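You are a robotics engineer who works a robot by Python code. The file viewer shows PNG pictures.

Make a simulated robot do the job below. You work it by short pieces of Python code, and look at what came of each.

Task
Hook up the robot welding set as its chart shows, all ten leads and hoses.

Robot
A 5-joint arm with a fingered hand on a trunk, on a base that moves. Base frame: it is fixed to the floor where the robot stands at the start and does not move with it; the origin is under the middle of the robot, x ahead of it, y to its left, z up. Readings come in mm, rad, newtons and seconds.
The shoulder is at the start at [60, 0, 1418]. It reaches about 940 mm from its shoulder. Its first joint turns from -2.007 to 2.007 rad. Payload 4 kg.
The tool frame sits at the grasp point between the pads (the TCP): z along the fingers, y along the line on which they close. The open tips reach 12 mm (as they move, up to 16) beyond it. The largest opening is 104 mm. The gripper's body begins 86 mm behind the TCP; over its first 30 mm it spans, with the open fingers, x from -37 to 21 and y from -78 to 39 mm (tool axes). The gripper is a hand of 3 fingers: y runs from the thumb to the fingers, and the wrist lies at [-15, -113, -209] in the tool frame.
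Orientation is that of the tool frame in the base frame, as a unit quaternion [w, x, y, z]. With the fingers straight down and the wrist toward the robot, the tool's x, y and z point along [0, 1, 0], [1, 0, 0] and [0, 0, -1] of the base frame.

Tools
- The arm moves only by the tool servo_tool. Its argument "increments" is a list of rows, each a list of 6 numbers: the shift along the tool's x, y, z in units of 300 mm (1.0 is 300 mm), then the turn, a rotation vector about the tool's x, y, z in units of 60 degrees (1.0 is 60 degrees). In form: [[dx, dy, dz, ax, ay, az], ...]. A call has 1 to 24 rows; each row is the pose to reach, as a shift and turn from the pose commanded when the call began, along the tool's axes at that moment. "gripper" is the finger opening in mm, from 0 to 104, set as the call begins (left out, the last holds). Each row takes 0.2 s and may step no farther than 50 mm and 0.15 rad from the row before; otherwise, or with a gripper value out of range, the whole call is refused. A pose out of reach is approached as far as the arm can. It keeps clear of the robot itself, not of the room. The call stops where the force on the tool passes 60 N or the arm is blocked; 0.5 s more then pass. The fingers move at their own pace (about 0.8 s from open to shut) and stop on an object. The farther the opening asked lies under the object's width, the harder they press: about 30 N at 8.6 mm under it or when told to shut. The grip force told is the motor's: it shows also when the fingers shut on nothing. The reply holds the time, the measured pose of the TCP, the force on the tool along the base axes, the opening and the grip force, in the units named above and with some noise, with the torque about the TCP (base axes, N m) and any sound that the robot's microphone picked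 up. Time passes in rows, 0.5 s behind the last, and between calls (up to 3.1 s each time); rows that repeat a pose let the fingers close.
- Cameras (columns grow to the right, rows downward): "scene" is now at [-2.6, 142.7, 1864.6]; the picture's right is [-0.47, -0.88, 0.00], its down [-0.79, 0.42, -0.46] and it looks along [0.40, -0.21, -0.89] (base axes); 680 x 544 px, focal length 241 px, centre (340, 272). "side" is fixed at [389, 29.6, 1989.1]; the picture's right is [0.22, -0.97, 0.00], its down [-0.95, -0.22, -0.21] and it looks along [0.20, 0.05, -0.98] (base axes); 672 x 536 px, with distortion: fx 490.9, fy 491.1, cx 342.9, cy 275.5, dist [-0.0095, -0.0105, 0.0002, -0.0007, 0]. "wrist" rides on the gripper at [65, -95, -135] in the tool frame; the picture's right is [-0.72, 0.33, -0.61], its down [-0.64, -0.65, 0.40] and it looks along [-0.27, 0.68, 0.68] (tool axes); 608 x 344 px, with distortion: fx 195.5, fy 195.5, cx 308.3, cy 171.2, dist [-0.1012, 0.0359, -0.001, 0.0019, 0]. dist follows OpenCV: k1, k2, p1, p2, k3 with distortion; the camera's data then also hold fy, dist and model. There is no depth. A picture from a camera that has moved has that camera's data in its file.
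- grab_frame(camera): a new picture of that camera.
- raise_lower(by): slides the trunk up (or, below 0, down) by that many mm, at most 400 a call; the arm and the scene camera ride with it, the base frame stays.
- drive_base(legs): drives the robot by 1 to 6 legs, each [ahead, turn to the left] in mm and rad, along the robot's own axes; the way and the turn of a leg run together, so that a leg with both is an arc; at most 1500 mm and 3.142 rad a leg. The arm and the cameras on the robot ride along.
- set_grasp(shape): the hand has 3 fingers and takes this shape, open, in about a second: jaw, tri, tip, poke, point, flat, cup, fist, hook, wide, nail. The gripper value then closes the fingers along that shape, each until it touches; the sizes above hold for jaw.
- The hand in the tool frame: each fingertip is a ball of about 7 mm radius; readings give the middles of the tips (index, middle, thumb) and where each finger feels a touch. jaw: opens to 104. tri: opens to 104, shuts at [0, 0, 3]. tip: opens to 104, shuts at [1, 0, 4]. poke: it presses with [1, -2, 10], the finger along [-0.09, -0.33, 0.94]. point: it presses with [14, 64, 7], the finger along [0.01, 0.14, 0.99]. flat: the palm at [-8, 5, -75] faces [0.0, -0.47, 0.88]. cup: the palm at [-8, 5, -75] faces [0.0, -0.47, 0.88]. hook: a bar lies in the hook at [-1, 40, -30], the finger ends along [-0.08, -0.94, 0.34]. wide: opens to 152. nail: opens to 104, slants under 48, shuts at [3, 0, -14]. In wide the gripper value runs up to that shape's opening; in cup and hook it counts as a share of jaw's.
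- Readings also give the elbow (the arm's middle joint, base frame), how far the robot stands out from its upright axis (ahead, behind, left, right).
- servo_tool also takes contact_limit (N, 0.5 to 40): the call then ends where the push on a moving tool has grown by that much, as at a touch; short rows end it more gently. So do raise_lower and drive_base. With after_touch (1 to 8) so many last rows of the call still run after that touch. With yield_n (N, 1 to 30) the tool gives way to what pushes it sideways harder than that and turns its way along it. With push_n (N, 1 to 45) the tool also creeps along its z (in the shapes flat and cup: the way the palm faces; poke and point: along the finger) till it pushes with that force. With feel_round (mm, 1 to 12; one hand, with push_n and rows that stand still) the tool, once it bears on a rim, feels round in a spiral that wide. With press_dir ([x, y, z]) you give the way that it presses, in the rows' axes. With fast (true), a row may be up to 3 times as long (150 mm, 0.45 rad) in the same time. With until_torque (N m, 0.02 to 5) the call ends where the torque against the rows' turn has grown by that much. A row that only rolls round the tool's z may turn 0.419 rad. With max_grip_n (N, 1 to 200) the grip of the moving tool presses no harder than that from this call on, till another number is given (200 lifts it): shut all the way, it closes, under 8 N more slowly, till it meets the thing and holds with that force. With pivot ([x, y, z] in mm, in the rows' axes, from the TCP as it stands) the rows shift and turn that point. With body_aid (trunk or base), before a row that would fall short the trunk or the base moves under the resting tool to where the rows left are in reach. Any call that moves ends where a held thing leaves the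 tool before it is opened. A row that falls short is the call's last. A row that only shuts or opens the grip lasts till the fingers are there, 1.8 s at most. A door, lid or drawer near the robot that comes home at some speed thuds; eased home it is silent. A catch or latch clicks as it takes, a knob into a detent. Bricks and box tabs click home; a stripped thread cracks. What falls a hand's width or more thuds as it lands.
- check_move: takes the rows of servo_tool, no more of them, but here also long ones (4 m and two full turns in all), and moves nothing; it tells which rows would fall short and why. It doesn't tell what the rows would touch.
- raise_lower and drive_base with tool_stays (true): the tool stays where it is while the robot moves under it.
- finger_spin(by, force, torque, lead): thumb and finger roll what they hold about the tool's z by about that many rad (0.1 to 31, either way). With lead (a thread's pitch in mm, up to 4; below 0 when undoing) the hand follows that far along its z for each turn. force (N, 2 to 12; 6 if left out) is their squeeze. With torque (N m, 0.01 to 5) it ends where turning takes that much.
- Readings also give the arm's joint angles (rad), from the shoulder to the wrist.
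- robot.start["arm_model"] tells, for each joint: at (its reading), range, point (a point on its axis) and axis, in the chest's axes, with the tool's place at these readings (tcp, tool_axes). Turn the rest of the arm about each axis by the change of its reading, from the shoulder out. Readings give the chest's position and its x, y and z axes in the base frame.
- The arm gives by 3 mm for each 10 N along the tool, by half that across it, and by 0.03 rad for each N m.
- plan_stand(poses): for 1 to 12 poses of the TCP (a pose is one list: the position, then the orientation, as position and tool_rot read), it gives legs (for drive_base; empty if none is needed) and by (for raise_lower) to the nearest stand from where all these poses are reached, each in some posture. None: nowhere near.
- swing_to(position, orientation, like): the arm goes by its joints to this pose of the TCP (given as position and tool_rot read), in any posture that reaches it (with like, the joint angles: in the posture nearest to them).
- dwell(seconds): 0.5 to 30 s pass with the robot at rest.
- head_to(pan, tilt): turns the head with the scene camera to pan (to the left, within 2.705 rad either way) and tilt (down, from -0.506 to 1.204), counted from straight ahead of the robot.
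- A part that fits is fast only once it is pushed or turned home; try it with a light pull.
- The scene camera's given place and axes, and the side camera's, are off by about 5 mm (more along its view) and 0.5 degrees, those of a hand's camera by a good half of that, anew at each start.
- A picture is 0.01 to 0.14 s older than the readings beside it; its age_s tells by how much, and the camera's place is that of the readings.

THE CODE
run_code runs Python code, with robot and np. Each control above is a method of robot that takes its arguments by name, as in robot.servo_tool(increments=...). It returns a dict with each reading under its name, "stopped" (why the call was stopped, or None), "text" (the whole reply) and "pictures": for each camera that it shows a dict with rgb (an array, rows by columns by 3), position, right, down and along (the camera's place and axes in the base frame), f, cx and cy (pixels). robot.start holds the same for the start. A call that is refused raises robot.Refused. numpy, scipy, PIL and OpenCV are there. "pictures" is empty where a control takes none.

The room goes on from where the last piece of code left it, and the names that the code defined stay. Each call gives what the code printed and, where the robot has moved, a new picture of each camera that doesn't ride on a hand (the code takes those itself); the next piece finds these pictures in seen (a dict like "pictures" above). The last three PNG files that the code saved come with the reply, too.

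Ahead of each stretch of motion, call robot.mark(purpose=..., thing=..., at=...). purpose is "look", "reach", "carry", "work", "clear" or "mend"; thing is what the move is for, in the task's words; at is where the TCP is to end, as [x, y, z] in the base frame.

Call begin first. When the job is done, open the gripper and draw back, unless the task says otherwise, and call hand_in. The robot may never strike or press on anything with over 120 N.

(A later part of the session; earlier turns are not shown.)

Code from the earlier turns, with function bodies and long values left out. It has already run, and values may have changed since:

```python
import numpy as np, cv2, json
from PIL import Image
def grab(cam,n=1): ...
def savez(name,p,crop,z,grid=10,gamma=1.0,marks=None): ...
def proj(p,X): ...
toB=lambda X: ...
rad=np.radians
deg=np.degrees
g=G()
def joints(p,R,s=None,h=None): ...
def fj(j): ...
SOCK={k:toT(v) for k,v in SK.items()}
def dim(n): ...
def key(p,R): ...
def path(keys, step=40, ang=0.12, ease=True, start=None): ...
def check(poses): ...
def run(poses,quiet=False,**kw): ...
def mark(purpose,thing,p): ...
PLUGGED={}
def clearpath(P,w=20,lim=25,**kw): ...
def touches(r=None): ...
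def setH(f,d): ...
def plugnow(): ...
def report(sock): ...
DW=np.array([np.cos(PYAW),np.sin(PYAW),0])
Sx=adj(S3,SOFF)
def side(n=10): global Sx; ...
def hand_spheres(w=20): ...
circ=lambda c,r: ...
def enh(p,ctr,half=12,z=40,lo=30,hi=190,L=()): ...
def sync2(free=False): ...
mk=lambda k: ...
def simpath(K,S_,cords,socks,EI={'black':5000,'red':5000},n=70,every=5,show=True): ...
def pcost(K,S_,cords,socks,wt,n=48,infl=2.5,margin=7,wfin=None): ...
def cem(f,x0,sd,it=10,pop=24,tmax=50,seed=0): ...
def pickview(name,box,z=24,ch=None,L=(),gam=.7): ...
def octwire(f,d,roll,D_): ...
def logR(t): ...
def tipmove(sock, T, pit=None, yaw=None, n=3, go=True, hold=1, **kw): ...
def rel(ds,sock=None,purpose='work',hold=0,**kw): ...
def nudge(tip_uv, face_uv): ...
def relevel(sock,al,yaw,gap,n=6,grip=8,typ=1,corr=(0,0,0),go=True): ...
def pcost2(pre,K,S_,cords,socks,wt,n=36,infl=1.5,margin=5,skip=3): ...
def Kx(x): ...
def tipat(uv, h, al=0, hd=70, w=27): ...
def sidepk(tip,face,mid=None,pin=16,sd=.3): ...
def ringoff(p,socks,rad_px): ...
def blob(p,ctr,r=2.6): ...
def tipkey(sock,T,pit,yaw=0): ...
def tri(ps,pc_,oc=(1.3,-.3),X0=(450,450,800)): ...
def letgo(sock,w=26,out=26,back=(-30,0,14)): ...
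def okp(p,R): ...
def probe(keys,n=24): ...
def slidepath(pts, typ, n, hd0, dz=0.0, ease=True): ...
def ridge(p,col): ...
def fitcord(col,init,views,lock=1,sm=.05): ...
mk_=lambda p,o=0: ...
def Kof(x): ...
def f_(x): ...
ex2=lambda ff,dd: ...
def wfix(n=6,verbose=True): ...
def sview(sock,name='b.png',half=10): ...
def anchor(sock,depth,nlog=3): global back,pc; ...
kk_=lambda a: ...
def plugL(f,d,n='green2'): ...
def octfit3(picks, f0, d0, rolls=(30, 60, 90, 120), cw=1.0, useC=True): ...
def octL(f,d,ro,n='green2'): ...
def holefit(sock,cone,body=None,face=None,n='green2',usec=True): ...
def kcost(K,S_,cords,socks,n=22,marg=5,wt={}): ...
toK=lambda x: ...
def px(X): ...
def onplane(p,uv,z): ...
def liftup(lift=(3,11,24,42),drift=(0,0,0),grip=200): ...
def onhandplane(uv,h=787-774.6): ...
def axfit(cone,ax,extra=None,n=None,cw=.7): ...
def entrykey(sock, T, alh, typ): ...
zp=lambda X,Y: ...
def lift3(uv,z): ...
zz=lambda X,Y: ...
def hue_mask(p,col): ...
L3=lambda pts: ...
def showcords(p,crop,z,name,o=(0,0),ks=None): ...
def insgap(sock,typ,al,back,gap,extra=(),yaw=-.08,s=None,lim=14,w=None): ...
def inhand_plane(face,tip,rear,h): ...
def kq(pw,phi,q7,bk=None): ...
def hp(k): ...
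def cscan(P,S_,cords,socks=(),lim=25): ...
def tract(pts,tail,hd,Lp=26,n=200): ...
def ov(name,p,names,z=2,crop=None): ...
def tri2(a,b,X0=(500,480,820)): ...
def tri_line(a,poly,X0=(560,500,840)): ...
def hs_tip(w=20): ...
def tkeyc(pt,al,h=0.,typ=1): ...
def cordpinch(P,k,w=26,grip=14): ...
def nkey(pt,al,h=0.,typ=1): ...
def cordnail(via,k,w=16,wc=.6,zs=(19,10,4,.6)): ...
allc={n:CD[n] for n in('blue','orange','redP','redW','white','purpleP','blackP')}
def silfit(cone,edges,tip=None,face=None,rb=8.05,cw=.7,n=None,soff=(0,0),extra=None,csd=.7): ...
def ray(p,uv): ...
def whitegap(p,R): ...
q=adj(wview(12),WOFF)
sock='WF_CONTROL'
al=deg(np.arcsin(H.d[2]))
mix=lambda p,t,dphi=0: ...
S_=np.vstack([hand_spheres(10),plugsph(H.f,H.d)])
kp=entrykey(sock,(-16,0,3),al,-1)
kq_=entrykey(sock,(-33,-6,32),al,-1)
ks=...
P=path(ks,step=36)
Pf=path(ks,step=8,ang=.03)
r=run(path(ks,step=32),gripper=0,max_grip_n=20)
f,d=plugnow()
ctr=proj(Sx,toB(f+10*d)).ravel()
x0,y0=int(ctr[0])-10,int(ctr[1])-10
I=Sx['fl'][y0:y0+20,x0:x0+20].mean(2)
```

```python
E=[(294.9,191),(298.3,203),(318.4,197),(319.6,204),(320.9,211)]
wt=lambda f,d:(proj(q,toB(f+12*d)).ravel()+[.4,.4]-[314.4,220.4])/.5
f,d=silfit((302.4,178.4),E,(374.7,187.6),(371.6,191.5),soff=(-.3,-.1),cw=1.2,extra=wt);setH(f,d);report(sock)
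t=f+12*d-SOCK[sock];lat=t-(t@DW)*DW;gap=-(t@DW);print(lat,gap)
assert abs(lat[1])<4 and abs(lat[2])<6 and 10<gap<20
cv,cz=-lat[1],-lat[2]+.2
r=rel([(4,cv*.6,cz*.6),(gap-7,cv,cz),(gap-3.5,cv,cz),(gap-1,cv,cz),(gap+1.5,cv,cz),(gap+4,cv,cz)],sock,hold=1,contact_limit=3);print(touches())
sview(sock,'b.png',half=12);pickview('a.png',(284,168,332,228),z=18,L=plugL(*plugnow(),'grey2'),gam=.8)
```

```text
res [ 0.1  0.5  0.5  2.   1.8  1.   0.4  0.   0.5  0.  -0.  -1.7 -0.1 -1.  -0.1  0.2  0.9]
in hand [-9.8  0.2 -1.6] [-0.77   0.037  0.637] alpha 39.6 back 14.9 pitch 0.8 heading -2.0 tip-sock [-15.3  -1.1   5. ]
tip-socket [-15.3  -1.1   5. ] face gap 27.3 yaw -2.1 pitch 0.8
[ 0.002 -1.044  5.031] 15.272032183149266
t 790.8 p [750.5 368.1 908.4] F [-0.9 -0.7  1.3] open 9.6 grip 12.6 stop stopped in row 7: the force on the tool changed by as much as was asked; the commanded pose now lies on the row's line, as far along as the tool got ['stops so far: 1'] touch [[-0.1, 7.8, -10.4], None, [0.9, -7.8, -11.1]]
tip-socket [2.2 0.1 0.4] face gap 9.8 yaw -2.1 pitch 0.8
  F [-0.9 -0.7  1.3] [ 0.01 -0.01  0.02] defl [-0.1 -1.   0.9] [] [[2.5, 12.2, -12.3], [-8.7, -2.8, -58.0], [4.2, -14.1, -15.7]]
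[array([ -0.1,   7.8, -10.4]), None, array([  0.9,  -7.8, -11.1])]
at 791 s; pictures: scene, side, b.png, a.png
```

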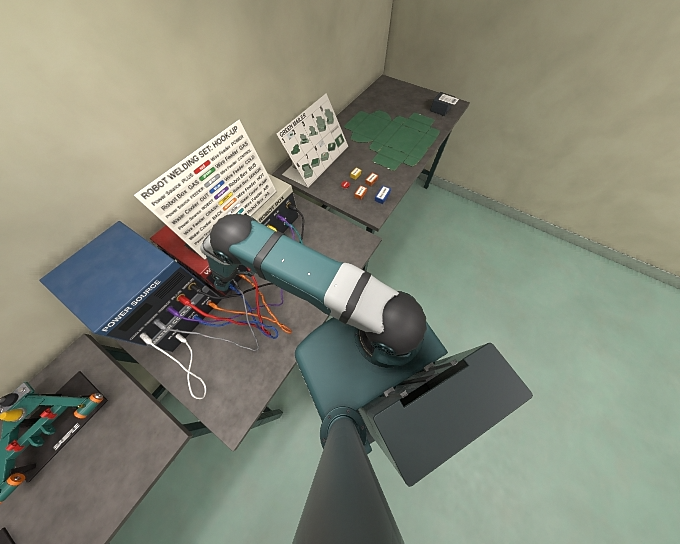

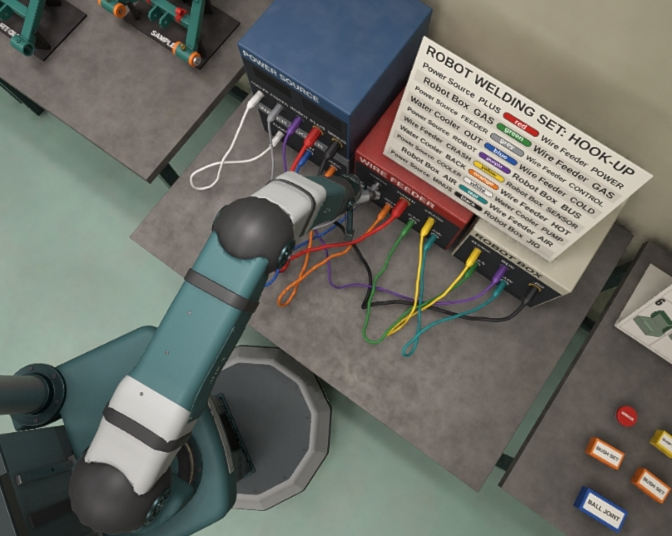

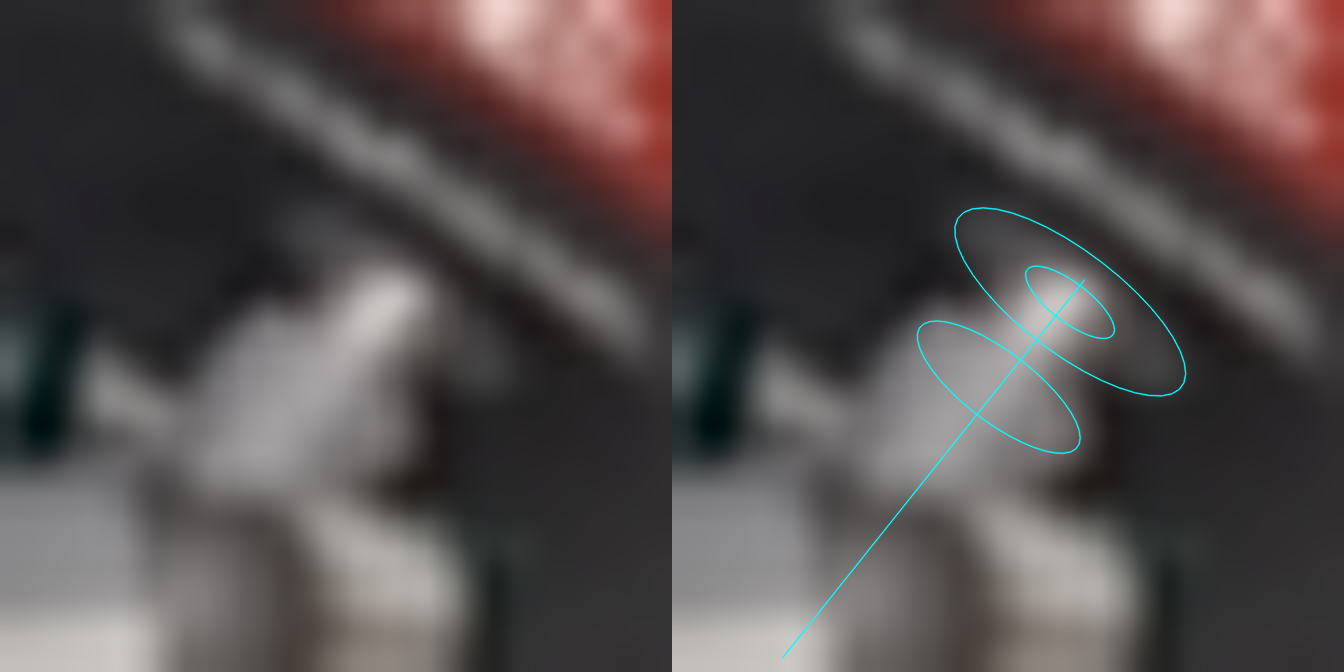

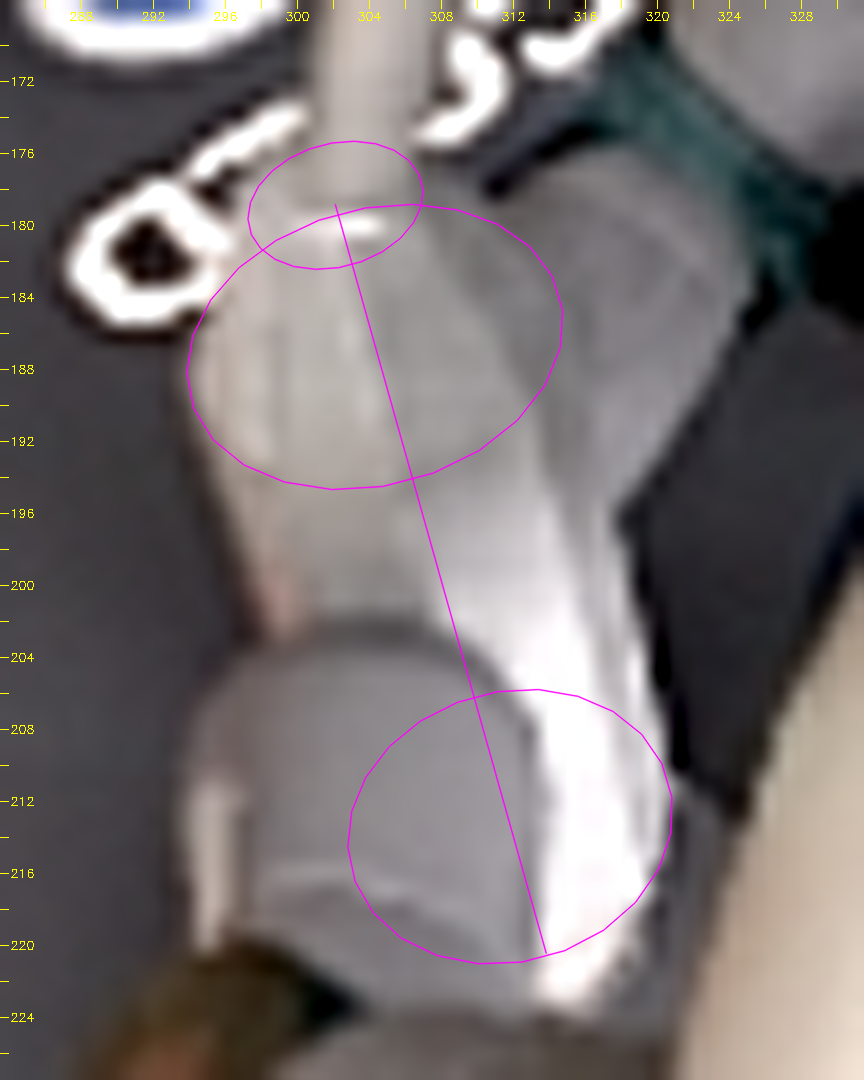

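```python
r=rel([(0,0,.2),(.5,0,.3),(2,0,.4),(3.5,0,.6),(5,0,.8),(6.5,0,1.),(8,0,1.1)],sock,hold=1,gripper=0,max_grip_n=25,contact_limit=16);print(touches())
sview(sock,'b.png',half=12);pickview('a.png',(284,168,332,228),z=18,L=plugL(*plugnow(),'grey2'),gam=.8)
```

```text
t 792.5 p [754.6 368.8 908. ] F [-9.2  0.8 -0.5] open 9.2 grip 25.2 stop None ['stops so far: 1'] touch [[1.6, 8.1, -8.5], None, [1.7, -7.9, -10.3]]
   off [-4.3 -2.3 -0.4] [-0.22  0.04  0.19]
tip-socket [5.8 0.9 0.8] face gap 6.2 yaw -2.1 pitch 0.6
  F [-9.2  0.8 -0.5] [-0.   -0.08  0.04] defl [-4.5 -0.2  0.3] [] [[3.5, 12.2, -13.6], [-8.7, -2.8, -58.0], [4.8, -13.5, -15.8]]
[array([ 1.6,  8.1, -8.5]), None, array([  1.7,  -7.9, -10.3])]
at 793 s; pictures: scene, side, b.png, a.png
```

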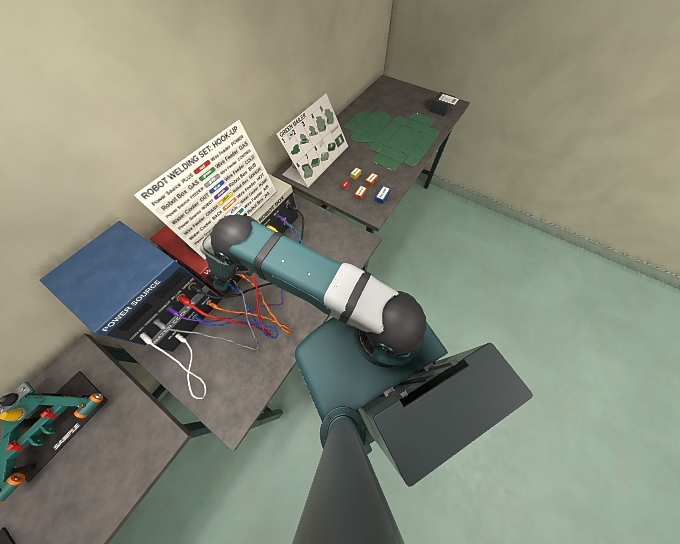

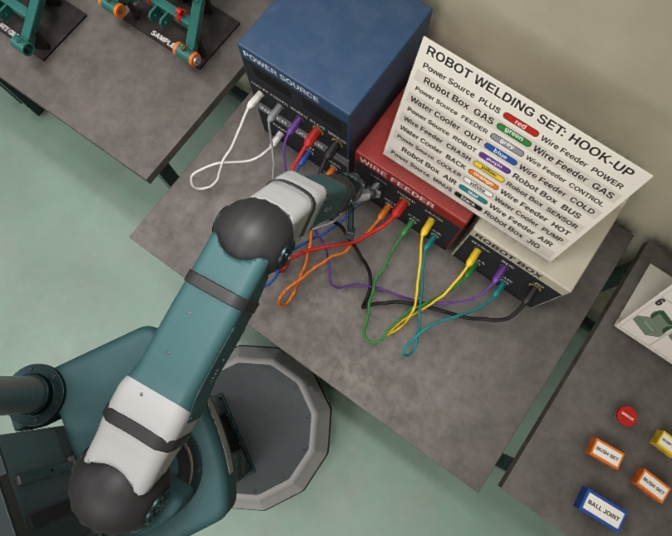

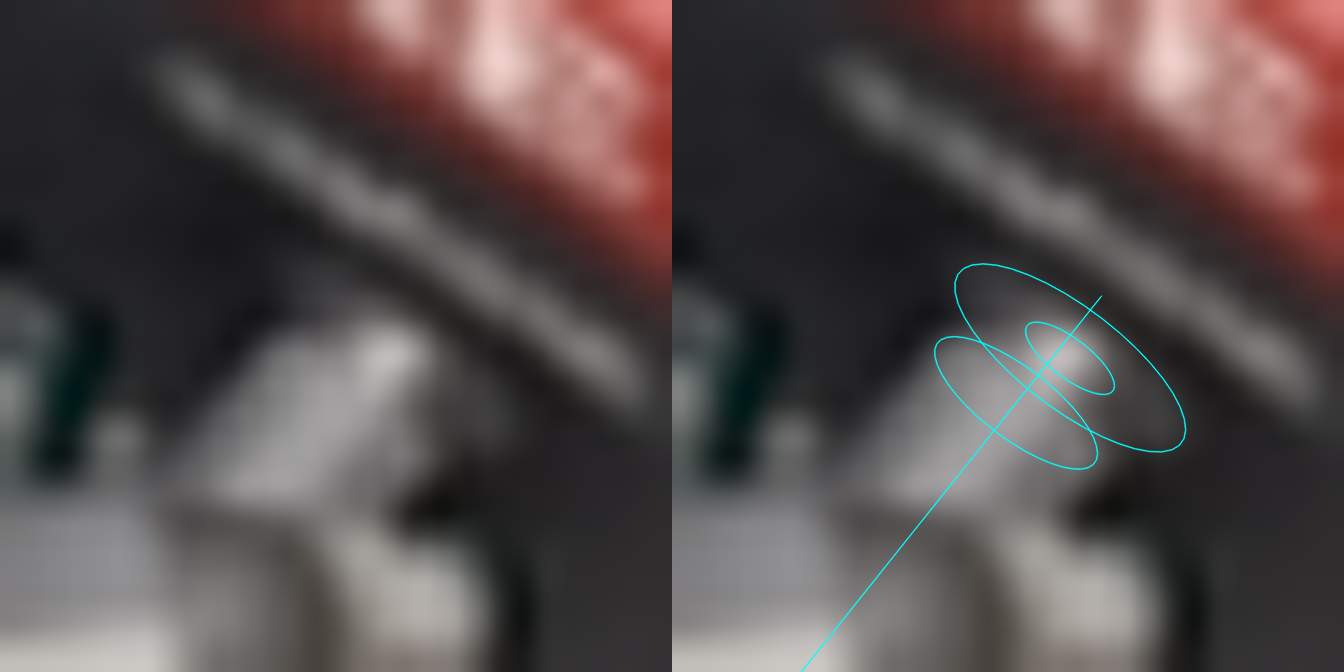

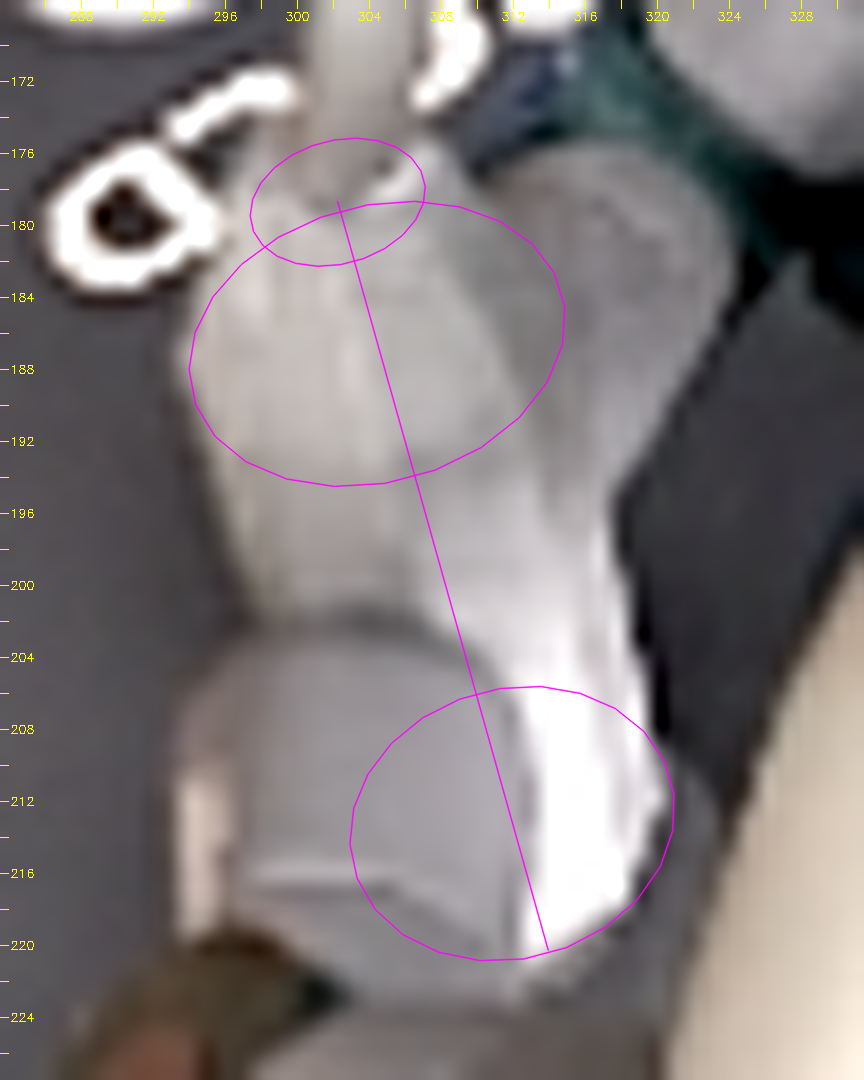

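```python
r=rel([(1.5,0,.1),(3,0,.2),(4.5,0,.3),(5.7,0,.4),(6.7,0,.4)],sock,hold=1,contact_limit=12);print(touches())
sview(sock,'b.png',half=12);pickview('a.png',(284,168,332,228),z=18,L=plugL(*plugnow(),'grey2'),gam=.8)
```

```text
t 793.9 p [758.7 370.7 910.1] F [-15.5   0.6   0.1] open 9.8 grip 24.7 stop None ['stops so far: 1'] touch [[0.3, 6.9, -9.2], None, [2.6, -8.0, -10.0]]
   off [-6.8 -0.4  1.3] [-0.18  0.08  0.27]
tip-socket [8.7 1.4 1. ] face gap 3.3 yaw -2.1 pitch 0.5
  F [-15.5   0.6   0.1] [-0.01 -0.06  0.09] defl [-8.3  0.3  0.1] [] [[3.5, 12.2, -13.6], [-8.7, -2.8, -58.0], [5.3, -14.3, -15.8]]
[array([ 0.3,  6.9, -9.2]), None, array([  2.6,  -8. , -10. ])]
at 794 s; pictures: scene, side, b.png, a.png
```

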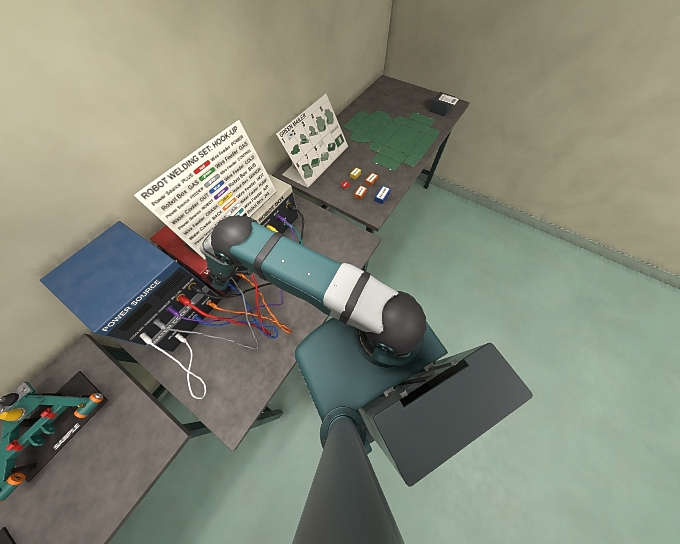

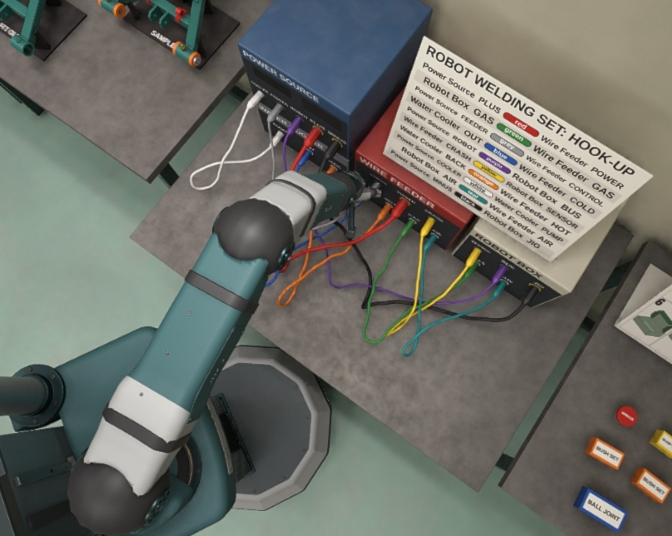

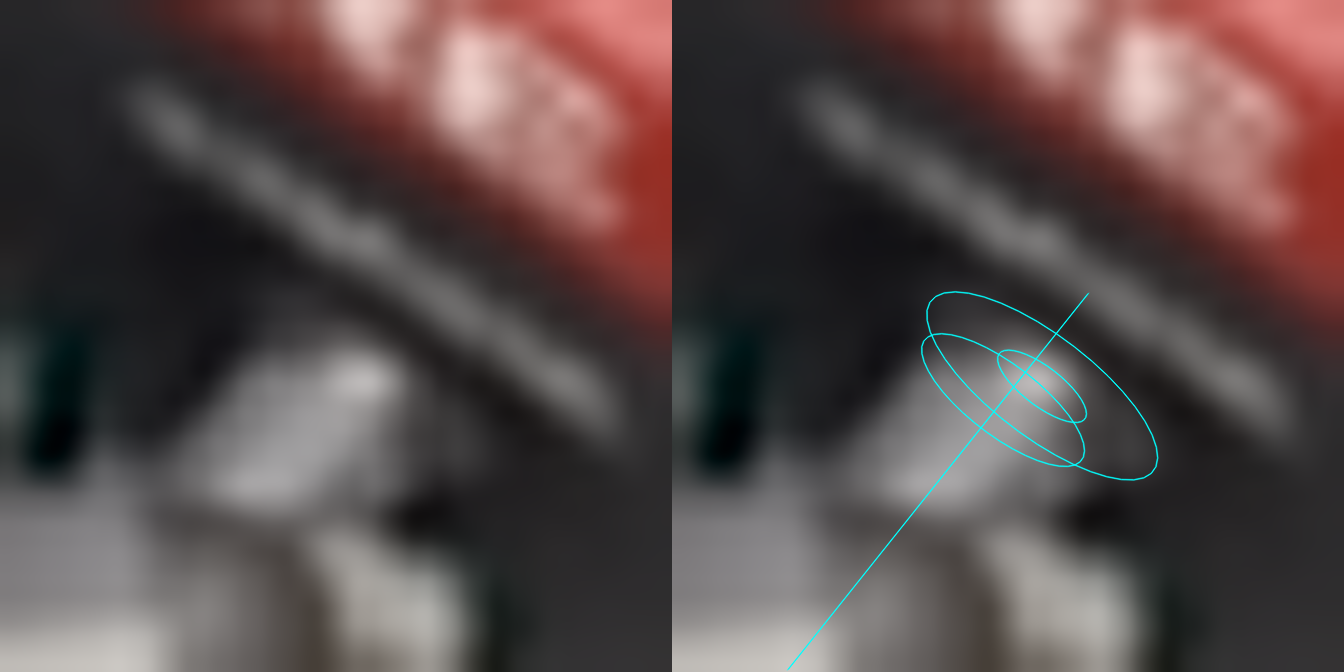

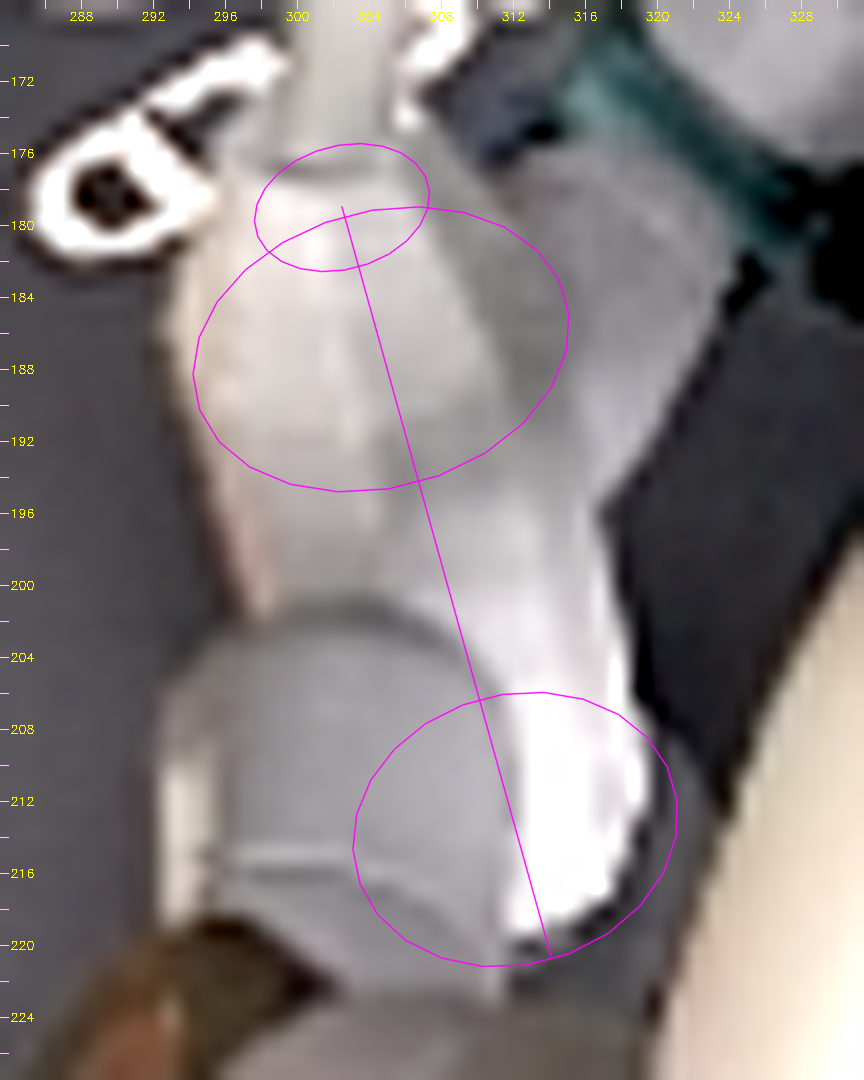

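```python
r=rel([(.8,-.6,0),(2,-.9,0),(3.2,-1,0),(4.4,-1,0)],sock,hold=1,contact_limit=10);print(touches())
sview(sock,'b.png',half=12);pickview('a.png',(284,168,332,228),z=18,L=plugL(*plugnow(),'grey2'),gam=.8)
```

```text
t 795.1 p [765.3 369.4 909.2] F [-10.6   2.6  -0.4] open 9.6 grip 24.9 stop None ['heard: snap', 'stops so far: 1'] touch [[0.2, 7.0, -7.9], None, [1.3, -8.0, -9.2]]
   off [-4.6 -0.7  0.4] [-0.27  0.06  0.46]
tip-socket [16.1  0.6  0.8] face gap -4.1 yaw -2.0 pitch 0.5
  F [-10.6   2.6  -0.4] [-0.01 -0.04  0.09] defl [-5.3  0.5 -0. ] ['heard: snap'] [[3.5, 12.2, -13.6], [-8.7, -2.8, -58.0], [4.5, -14.4, -15.8]]
[array([ 0.2,  7. , -7.9]), None, array([ 1.3, -8. , -9.2])]
at 795 s; pictures: scene, side, b.png, a.png
```

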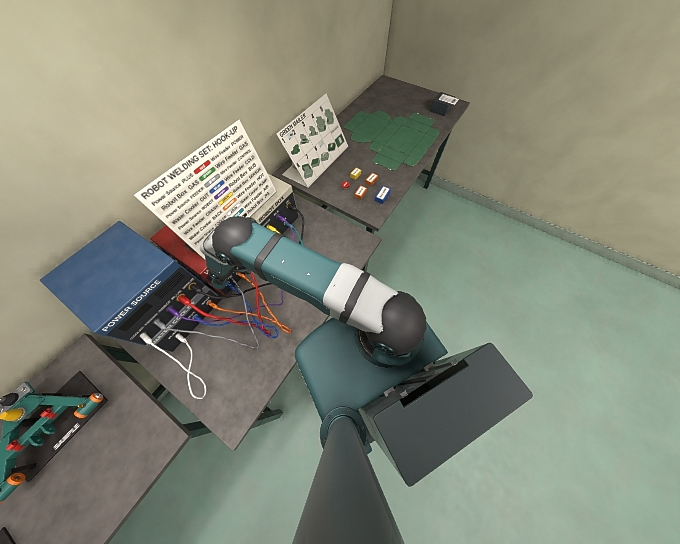

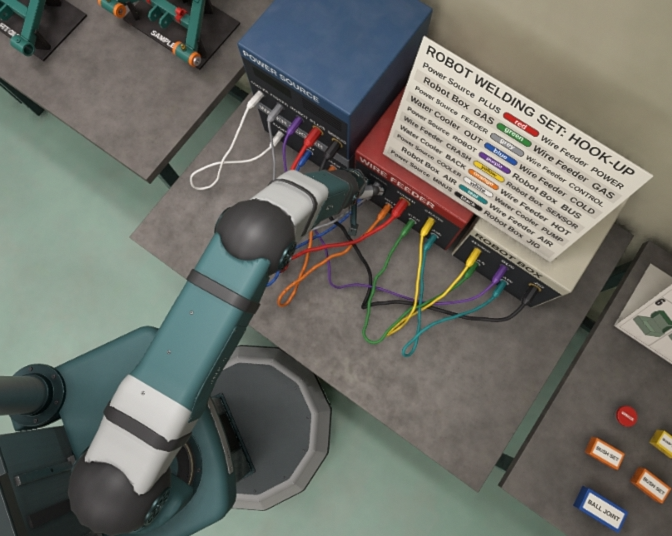

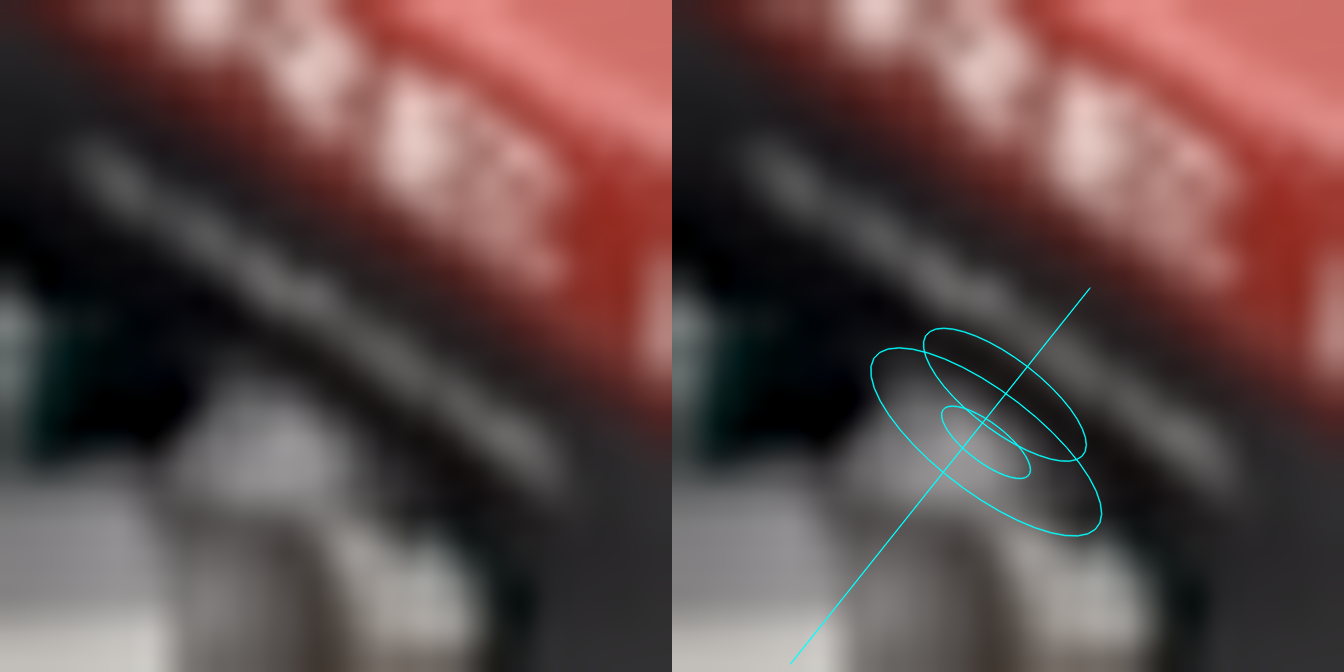

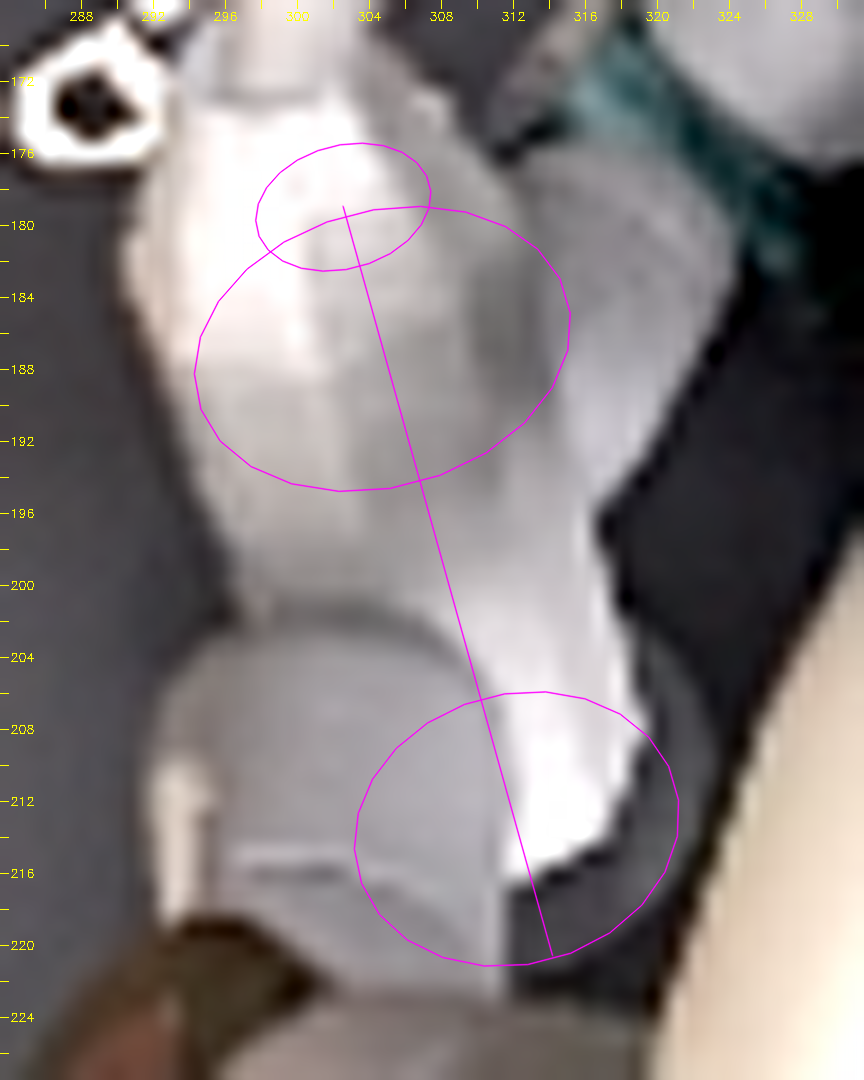

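```python
PLUGGED[sock]='grey2'
kc=key(g.cp,g.cR);k0=kc.copy();df=g.p-g.cp;k0[:3]=g.cp+df*[1,.5,.5]-DW*.8;zt=g.cR[:,2];print(df,zt,deg(kc[3:]))
kend=np.r_[560,385,1075,rad(66),rad(-70)]
ks=[k0+np.r_[-zt*24,0,0],k0+np.r_[-zt*50+np.array([-4,-6,14]),0,0],np.r_[660,380,1025,kc[3:]*.65+kend[3:]*.35],kend]
P=path(ks,step=34,start=k0);Pf=path(ks,step=8,ang=.03,start=k0)
print(len(P),check([mk(k0)]+P).split('\n')[0]);print(cscan(Pf,hand_spheres(30),allc,['WF_POWER','WF_COLD','PS_MINUS'],lim=35),clearpath([mk(k0)]+Pf,30,lim=30));print(fj(joints(*P[-1])))
```

```text
[-5.262  0.454 -0.049] [ 0.623 -0.514 -0.59 ] [  56.857 -103.85 ]
11 every row is in reach
{'blackP': (13, 4, 24), 'PS_MINUS': (24, 5, 14), 'panel': (6, 0, 11)} {'PS': (26.8, 13, 0), 'WF': (3.8, 11, 0), 'PS_MINUS': (22.5, 14, 7), 'WF_CONTROL': (6.2, 15, 0)}
D400 r397 radial10 j1 39 j2 0.59 j4 2.14 j6 -0.01 roll-70 pitch66
at 795 s; pictures: scene, side
```

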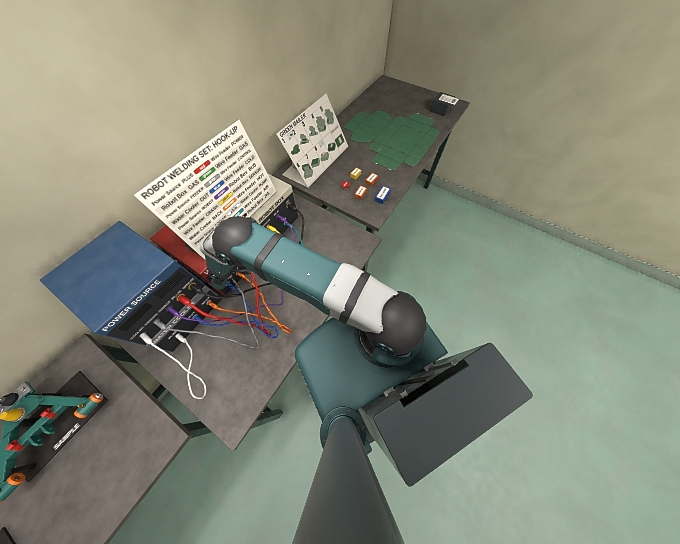

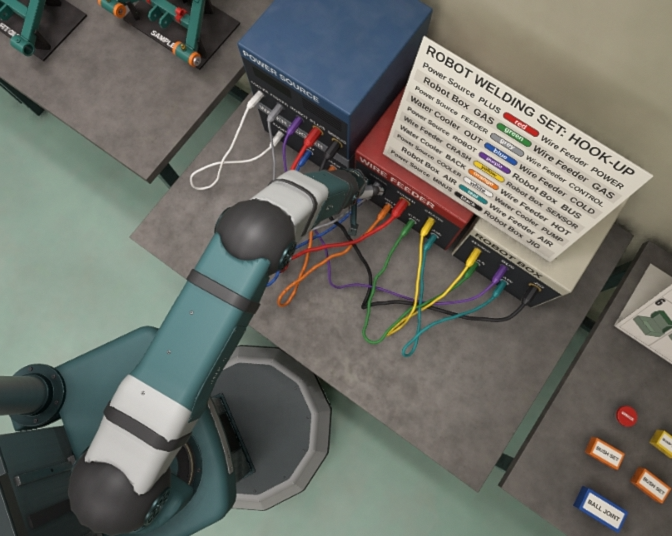

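```python
mark('clear','grey lead',P[-1][0]);run([mk((kc+k0)/2),mk(k0)],quiet=True);print('unloaded F',g.F.round(1))
r=run([mk(k0)]*2+P,gripper=34,max_grip_n=200);sync2(True)
q=grab('wrist',10);side(20)
Image.fromarray(cv2.resize(q['rgb'],None,fx=2,fy=2,interpolation=cv2.INTER_CUBIC)).save('a.png')
savez('b.png',Sx,(170,60,570,370),3,gamma=.75,grid=0)
sc_=grab('scene',10);savez('c.png',sc_,(120,180,340,410),5,gamma=.75,grid=0)
```

```text
t 796.0 p [764.2 368.7 908.9] F [-1.4  1.7 -2.8] open 8.9 grip 17.5 stop None ['stops so far: 1'] touch [[-1.6, 7.5, -7.6], None, [0.7, -8.1, -9.3]]
unloaded F [-1.4  1.7 -2.8]
t 800.0 p [ 560.7  383.3 1076.6] F [-0.9 -0.9  0. ] open 33.9 grip 0.1 stop None ['stops so far: 1'] touch [None, None, None]
   off [ 0.7 -1.7  1.6] [-0.18 -0.31  0.08]
at 800 s; pictures: scene, side, a.png, b.png, c.png
```

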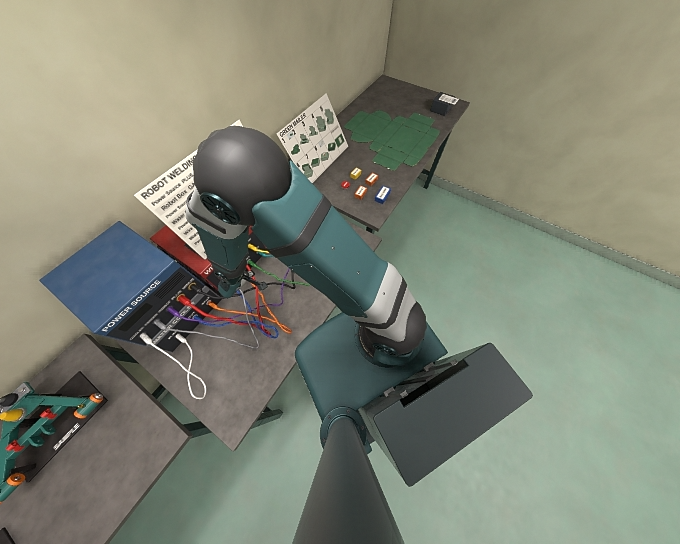

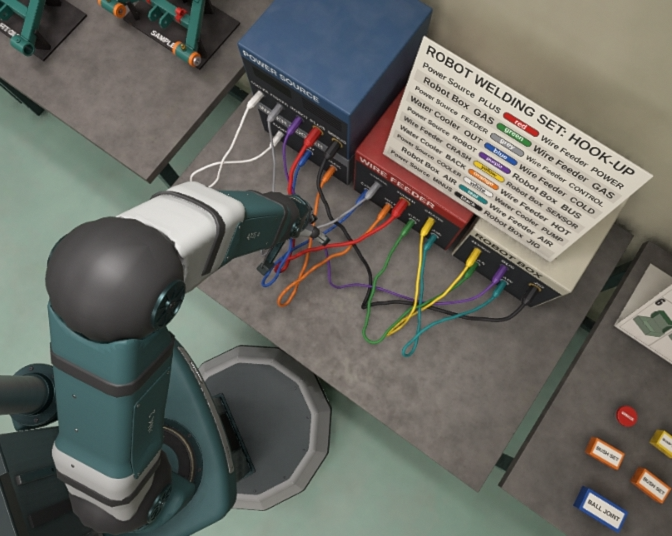

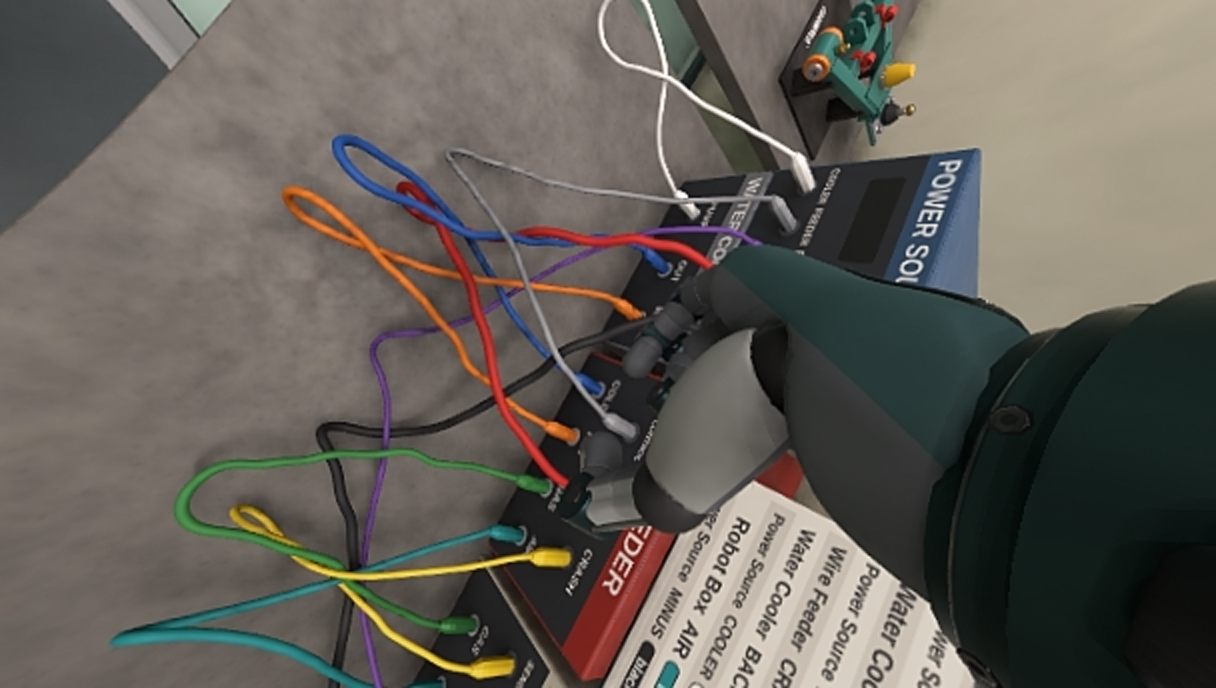

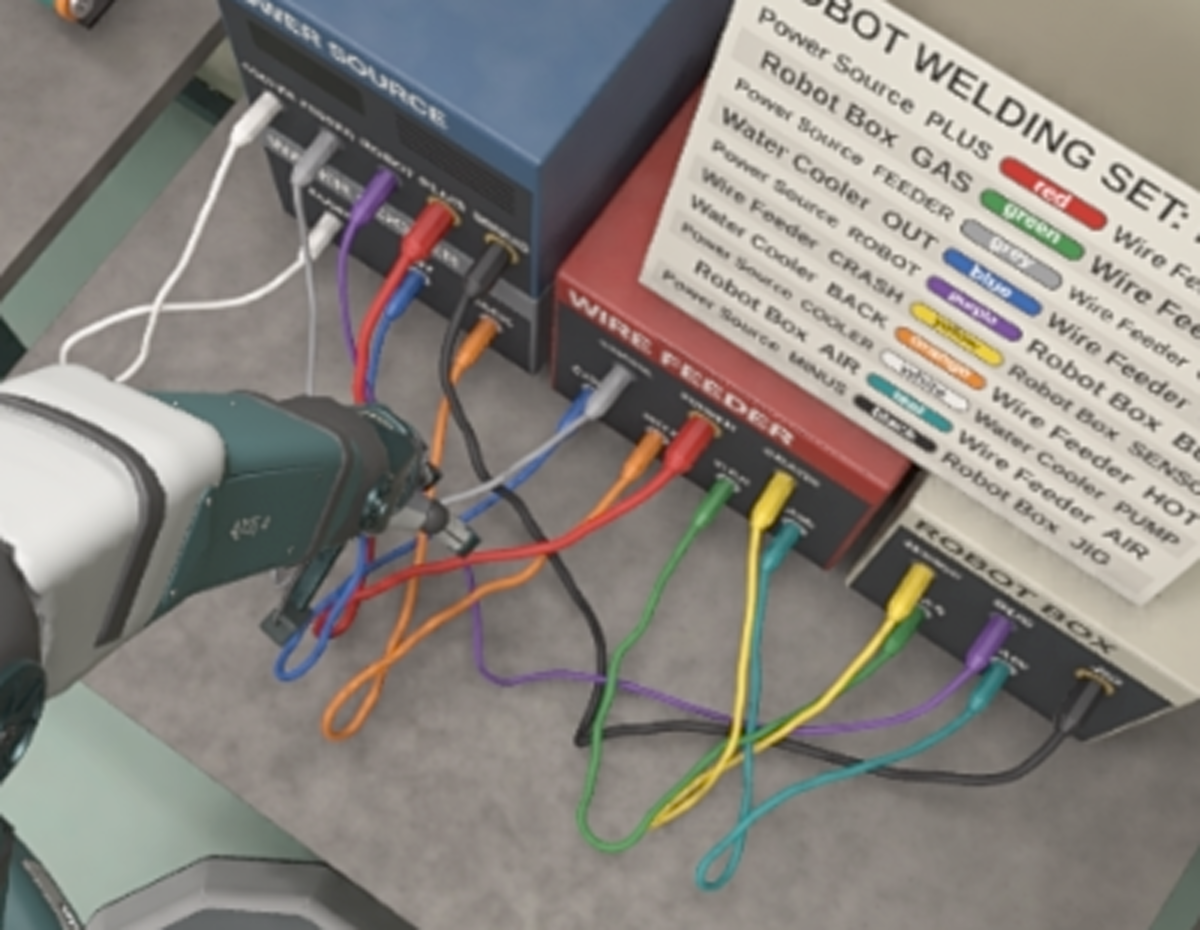

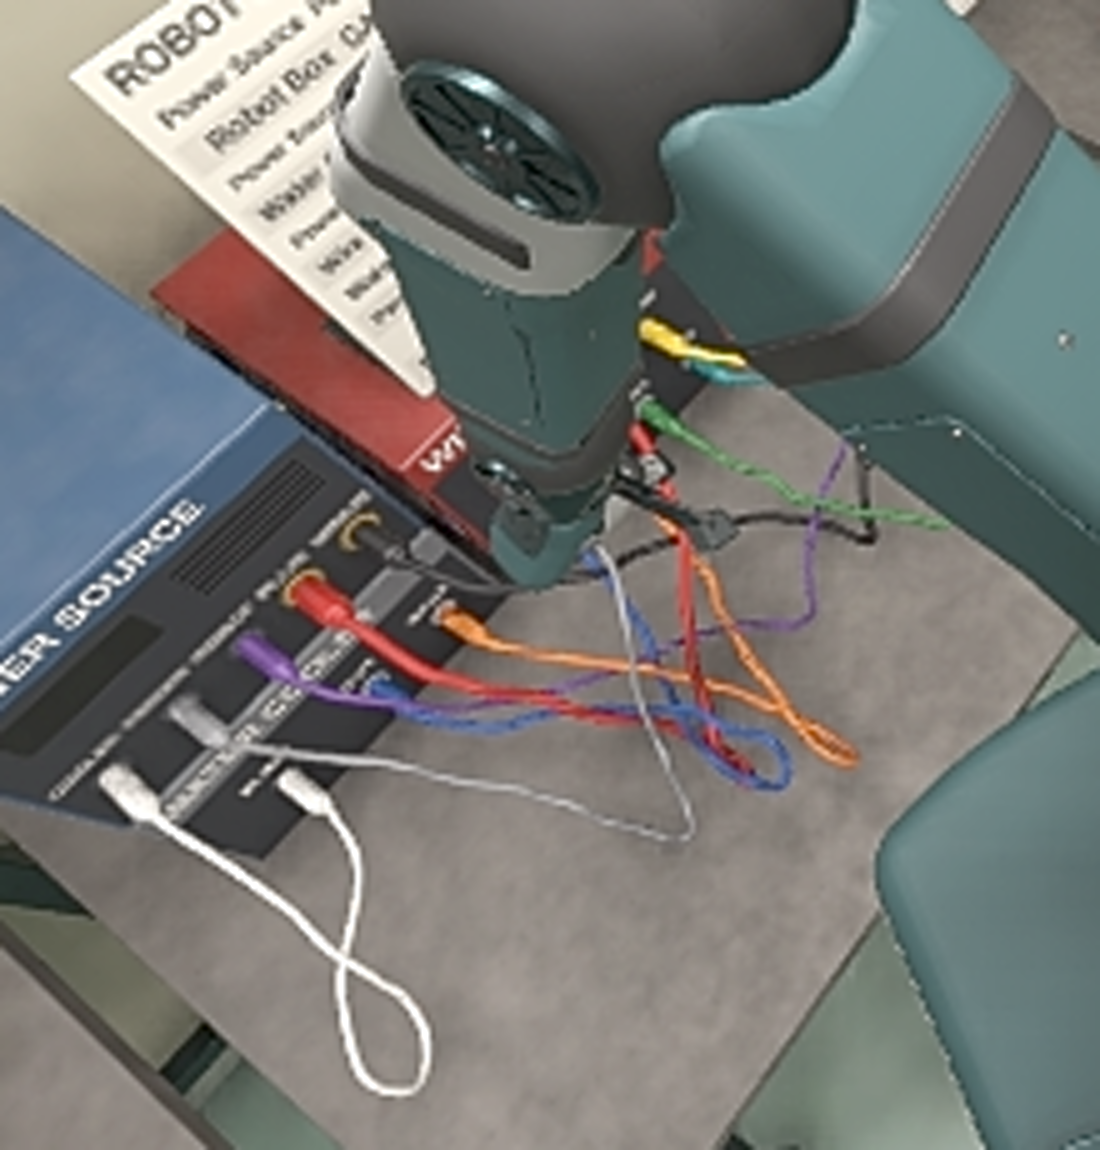

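```python
side(40);tiles=[]
for so in PLUGGED:
    n=PLUGGED[so];D_=dim(n);S=SOCK[so];ctr=proj(Sx,toB(S-20*DW)).ravel()
    L=[circ(S,D_['r']),circ(S-36*DW,D_['r']),circ(S-45*DW,3.5)]
    im=enh(Sx,ctr,15,8,lo=10,hi=210,L=L);cv2.putText(im,so+' '+n,(3,14),0,.45,(255,255,0),1);tiles.append(im)
Image.fromarray(np.vstack([np.hstack(tiles[i:i+5]) for i in range(0,20,5)])).save('a.png')
savez('b.png',Sx,(375,25,665,275),4,gamma=1,grid=0)
s0=robot.start['pictures']['side']['rgb']
Image.fromarray(np.hstack([s0,Sx['rgb']])).save('c.png')
print(len(PLUGGED),sorted((v,k) for k,v in PLUGGED.items()))
```

```text
20 [('black1', 'PS_MINUS'), ('black2', 'RB_JIG'), ('blue1', 'WF_COLD'), ('blue2', 'WC_OUT'), ('green1', 'WF_GAS'), ('green2', 'RB_GAS'), ('grey1', 'PS_FEEDER'), ('grey2', 'WF_CONTROL'), ('orange1', 'WF_HOT'), ('orange2', 'WC_BACK'), ('purple1', 'RB_BUS'), ('purple2', 'PS_ROBOT'), ('red1', 'PS_PLUS'), ('red2', 'WF_POWER'), ('teal1', 'WF_AIR'), ('teal2', 'RB_AIR'), ('white1', 'PS_COOLER'), ('white2', 'WC_PUMP'), ('yellow1', 'RB_SENSOR'), ('yellow2', 'WF_CRASH')]
at 800 s; pictures: a.png, b.png, c.png
```

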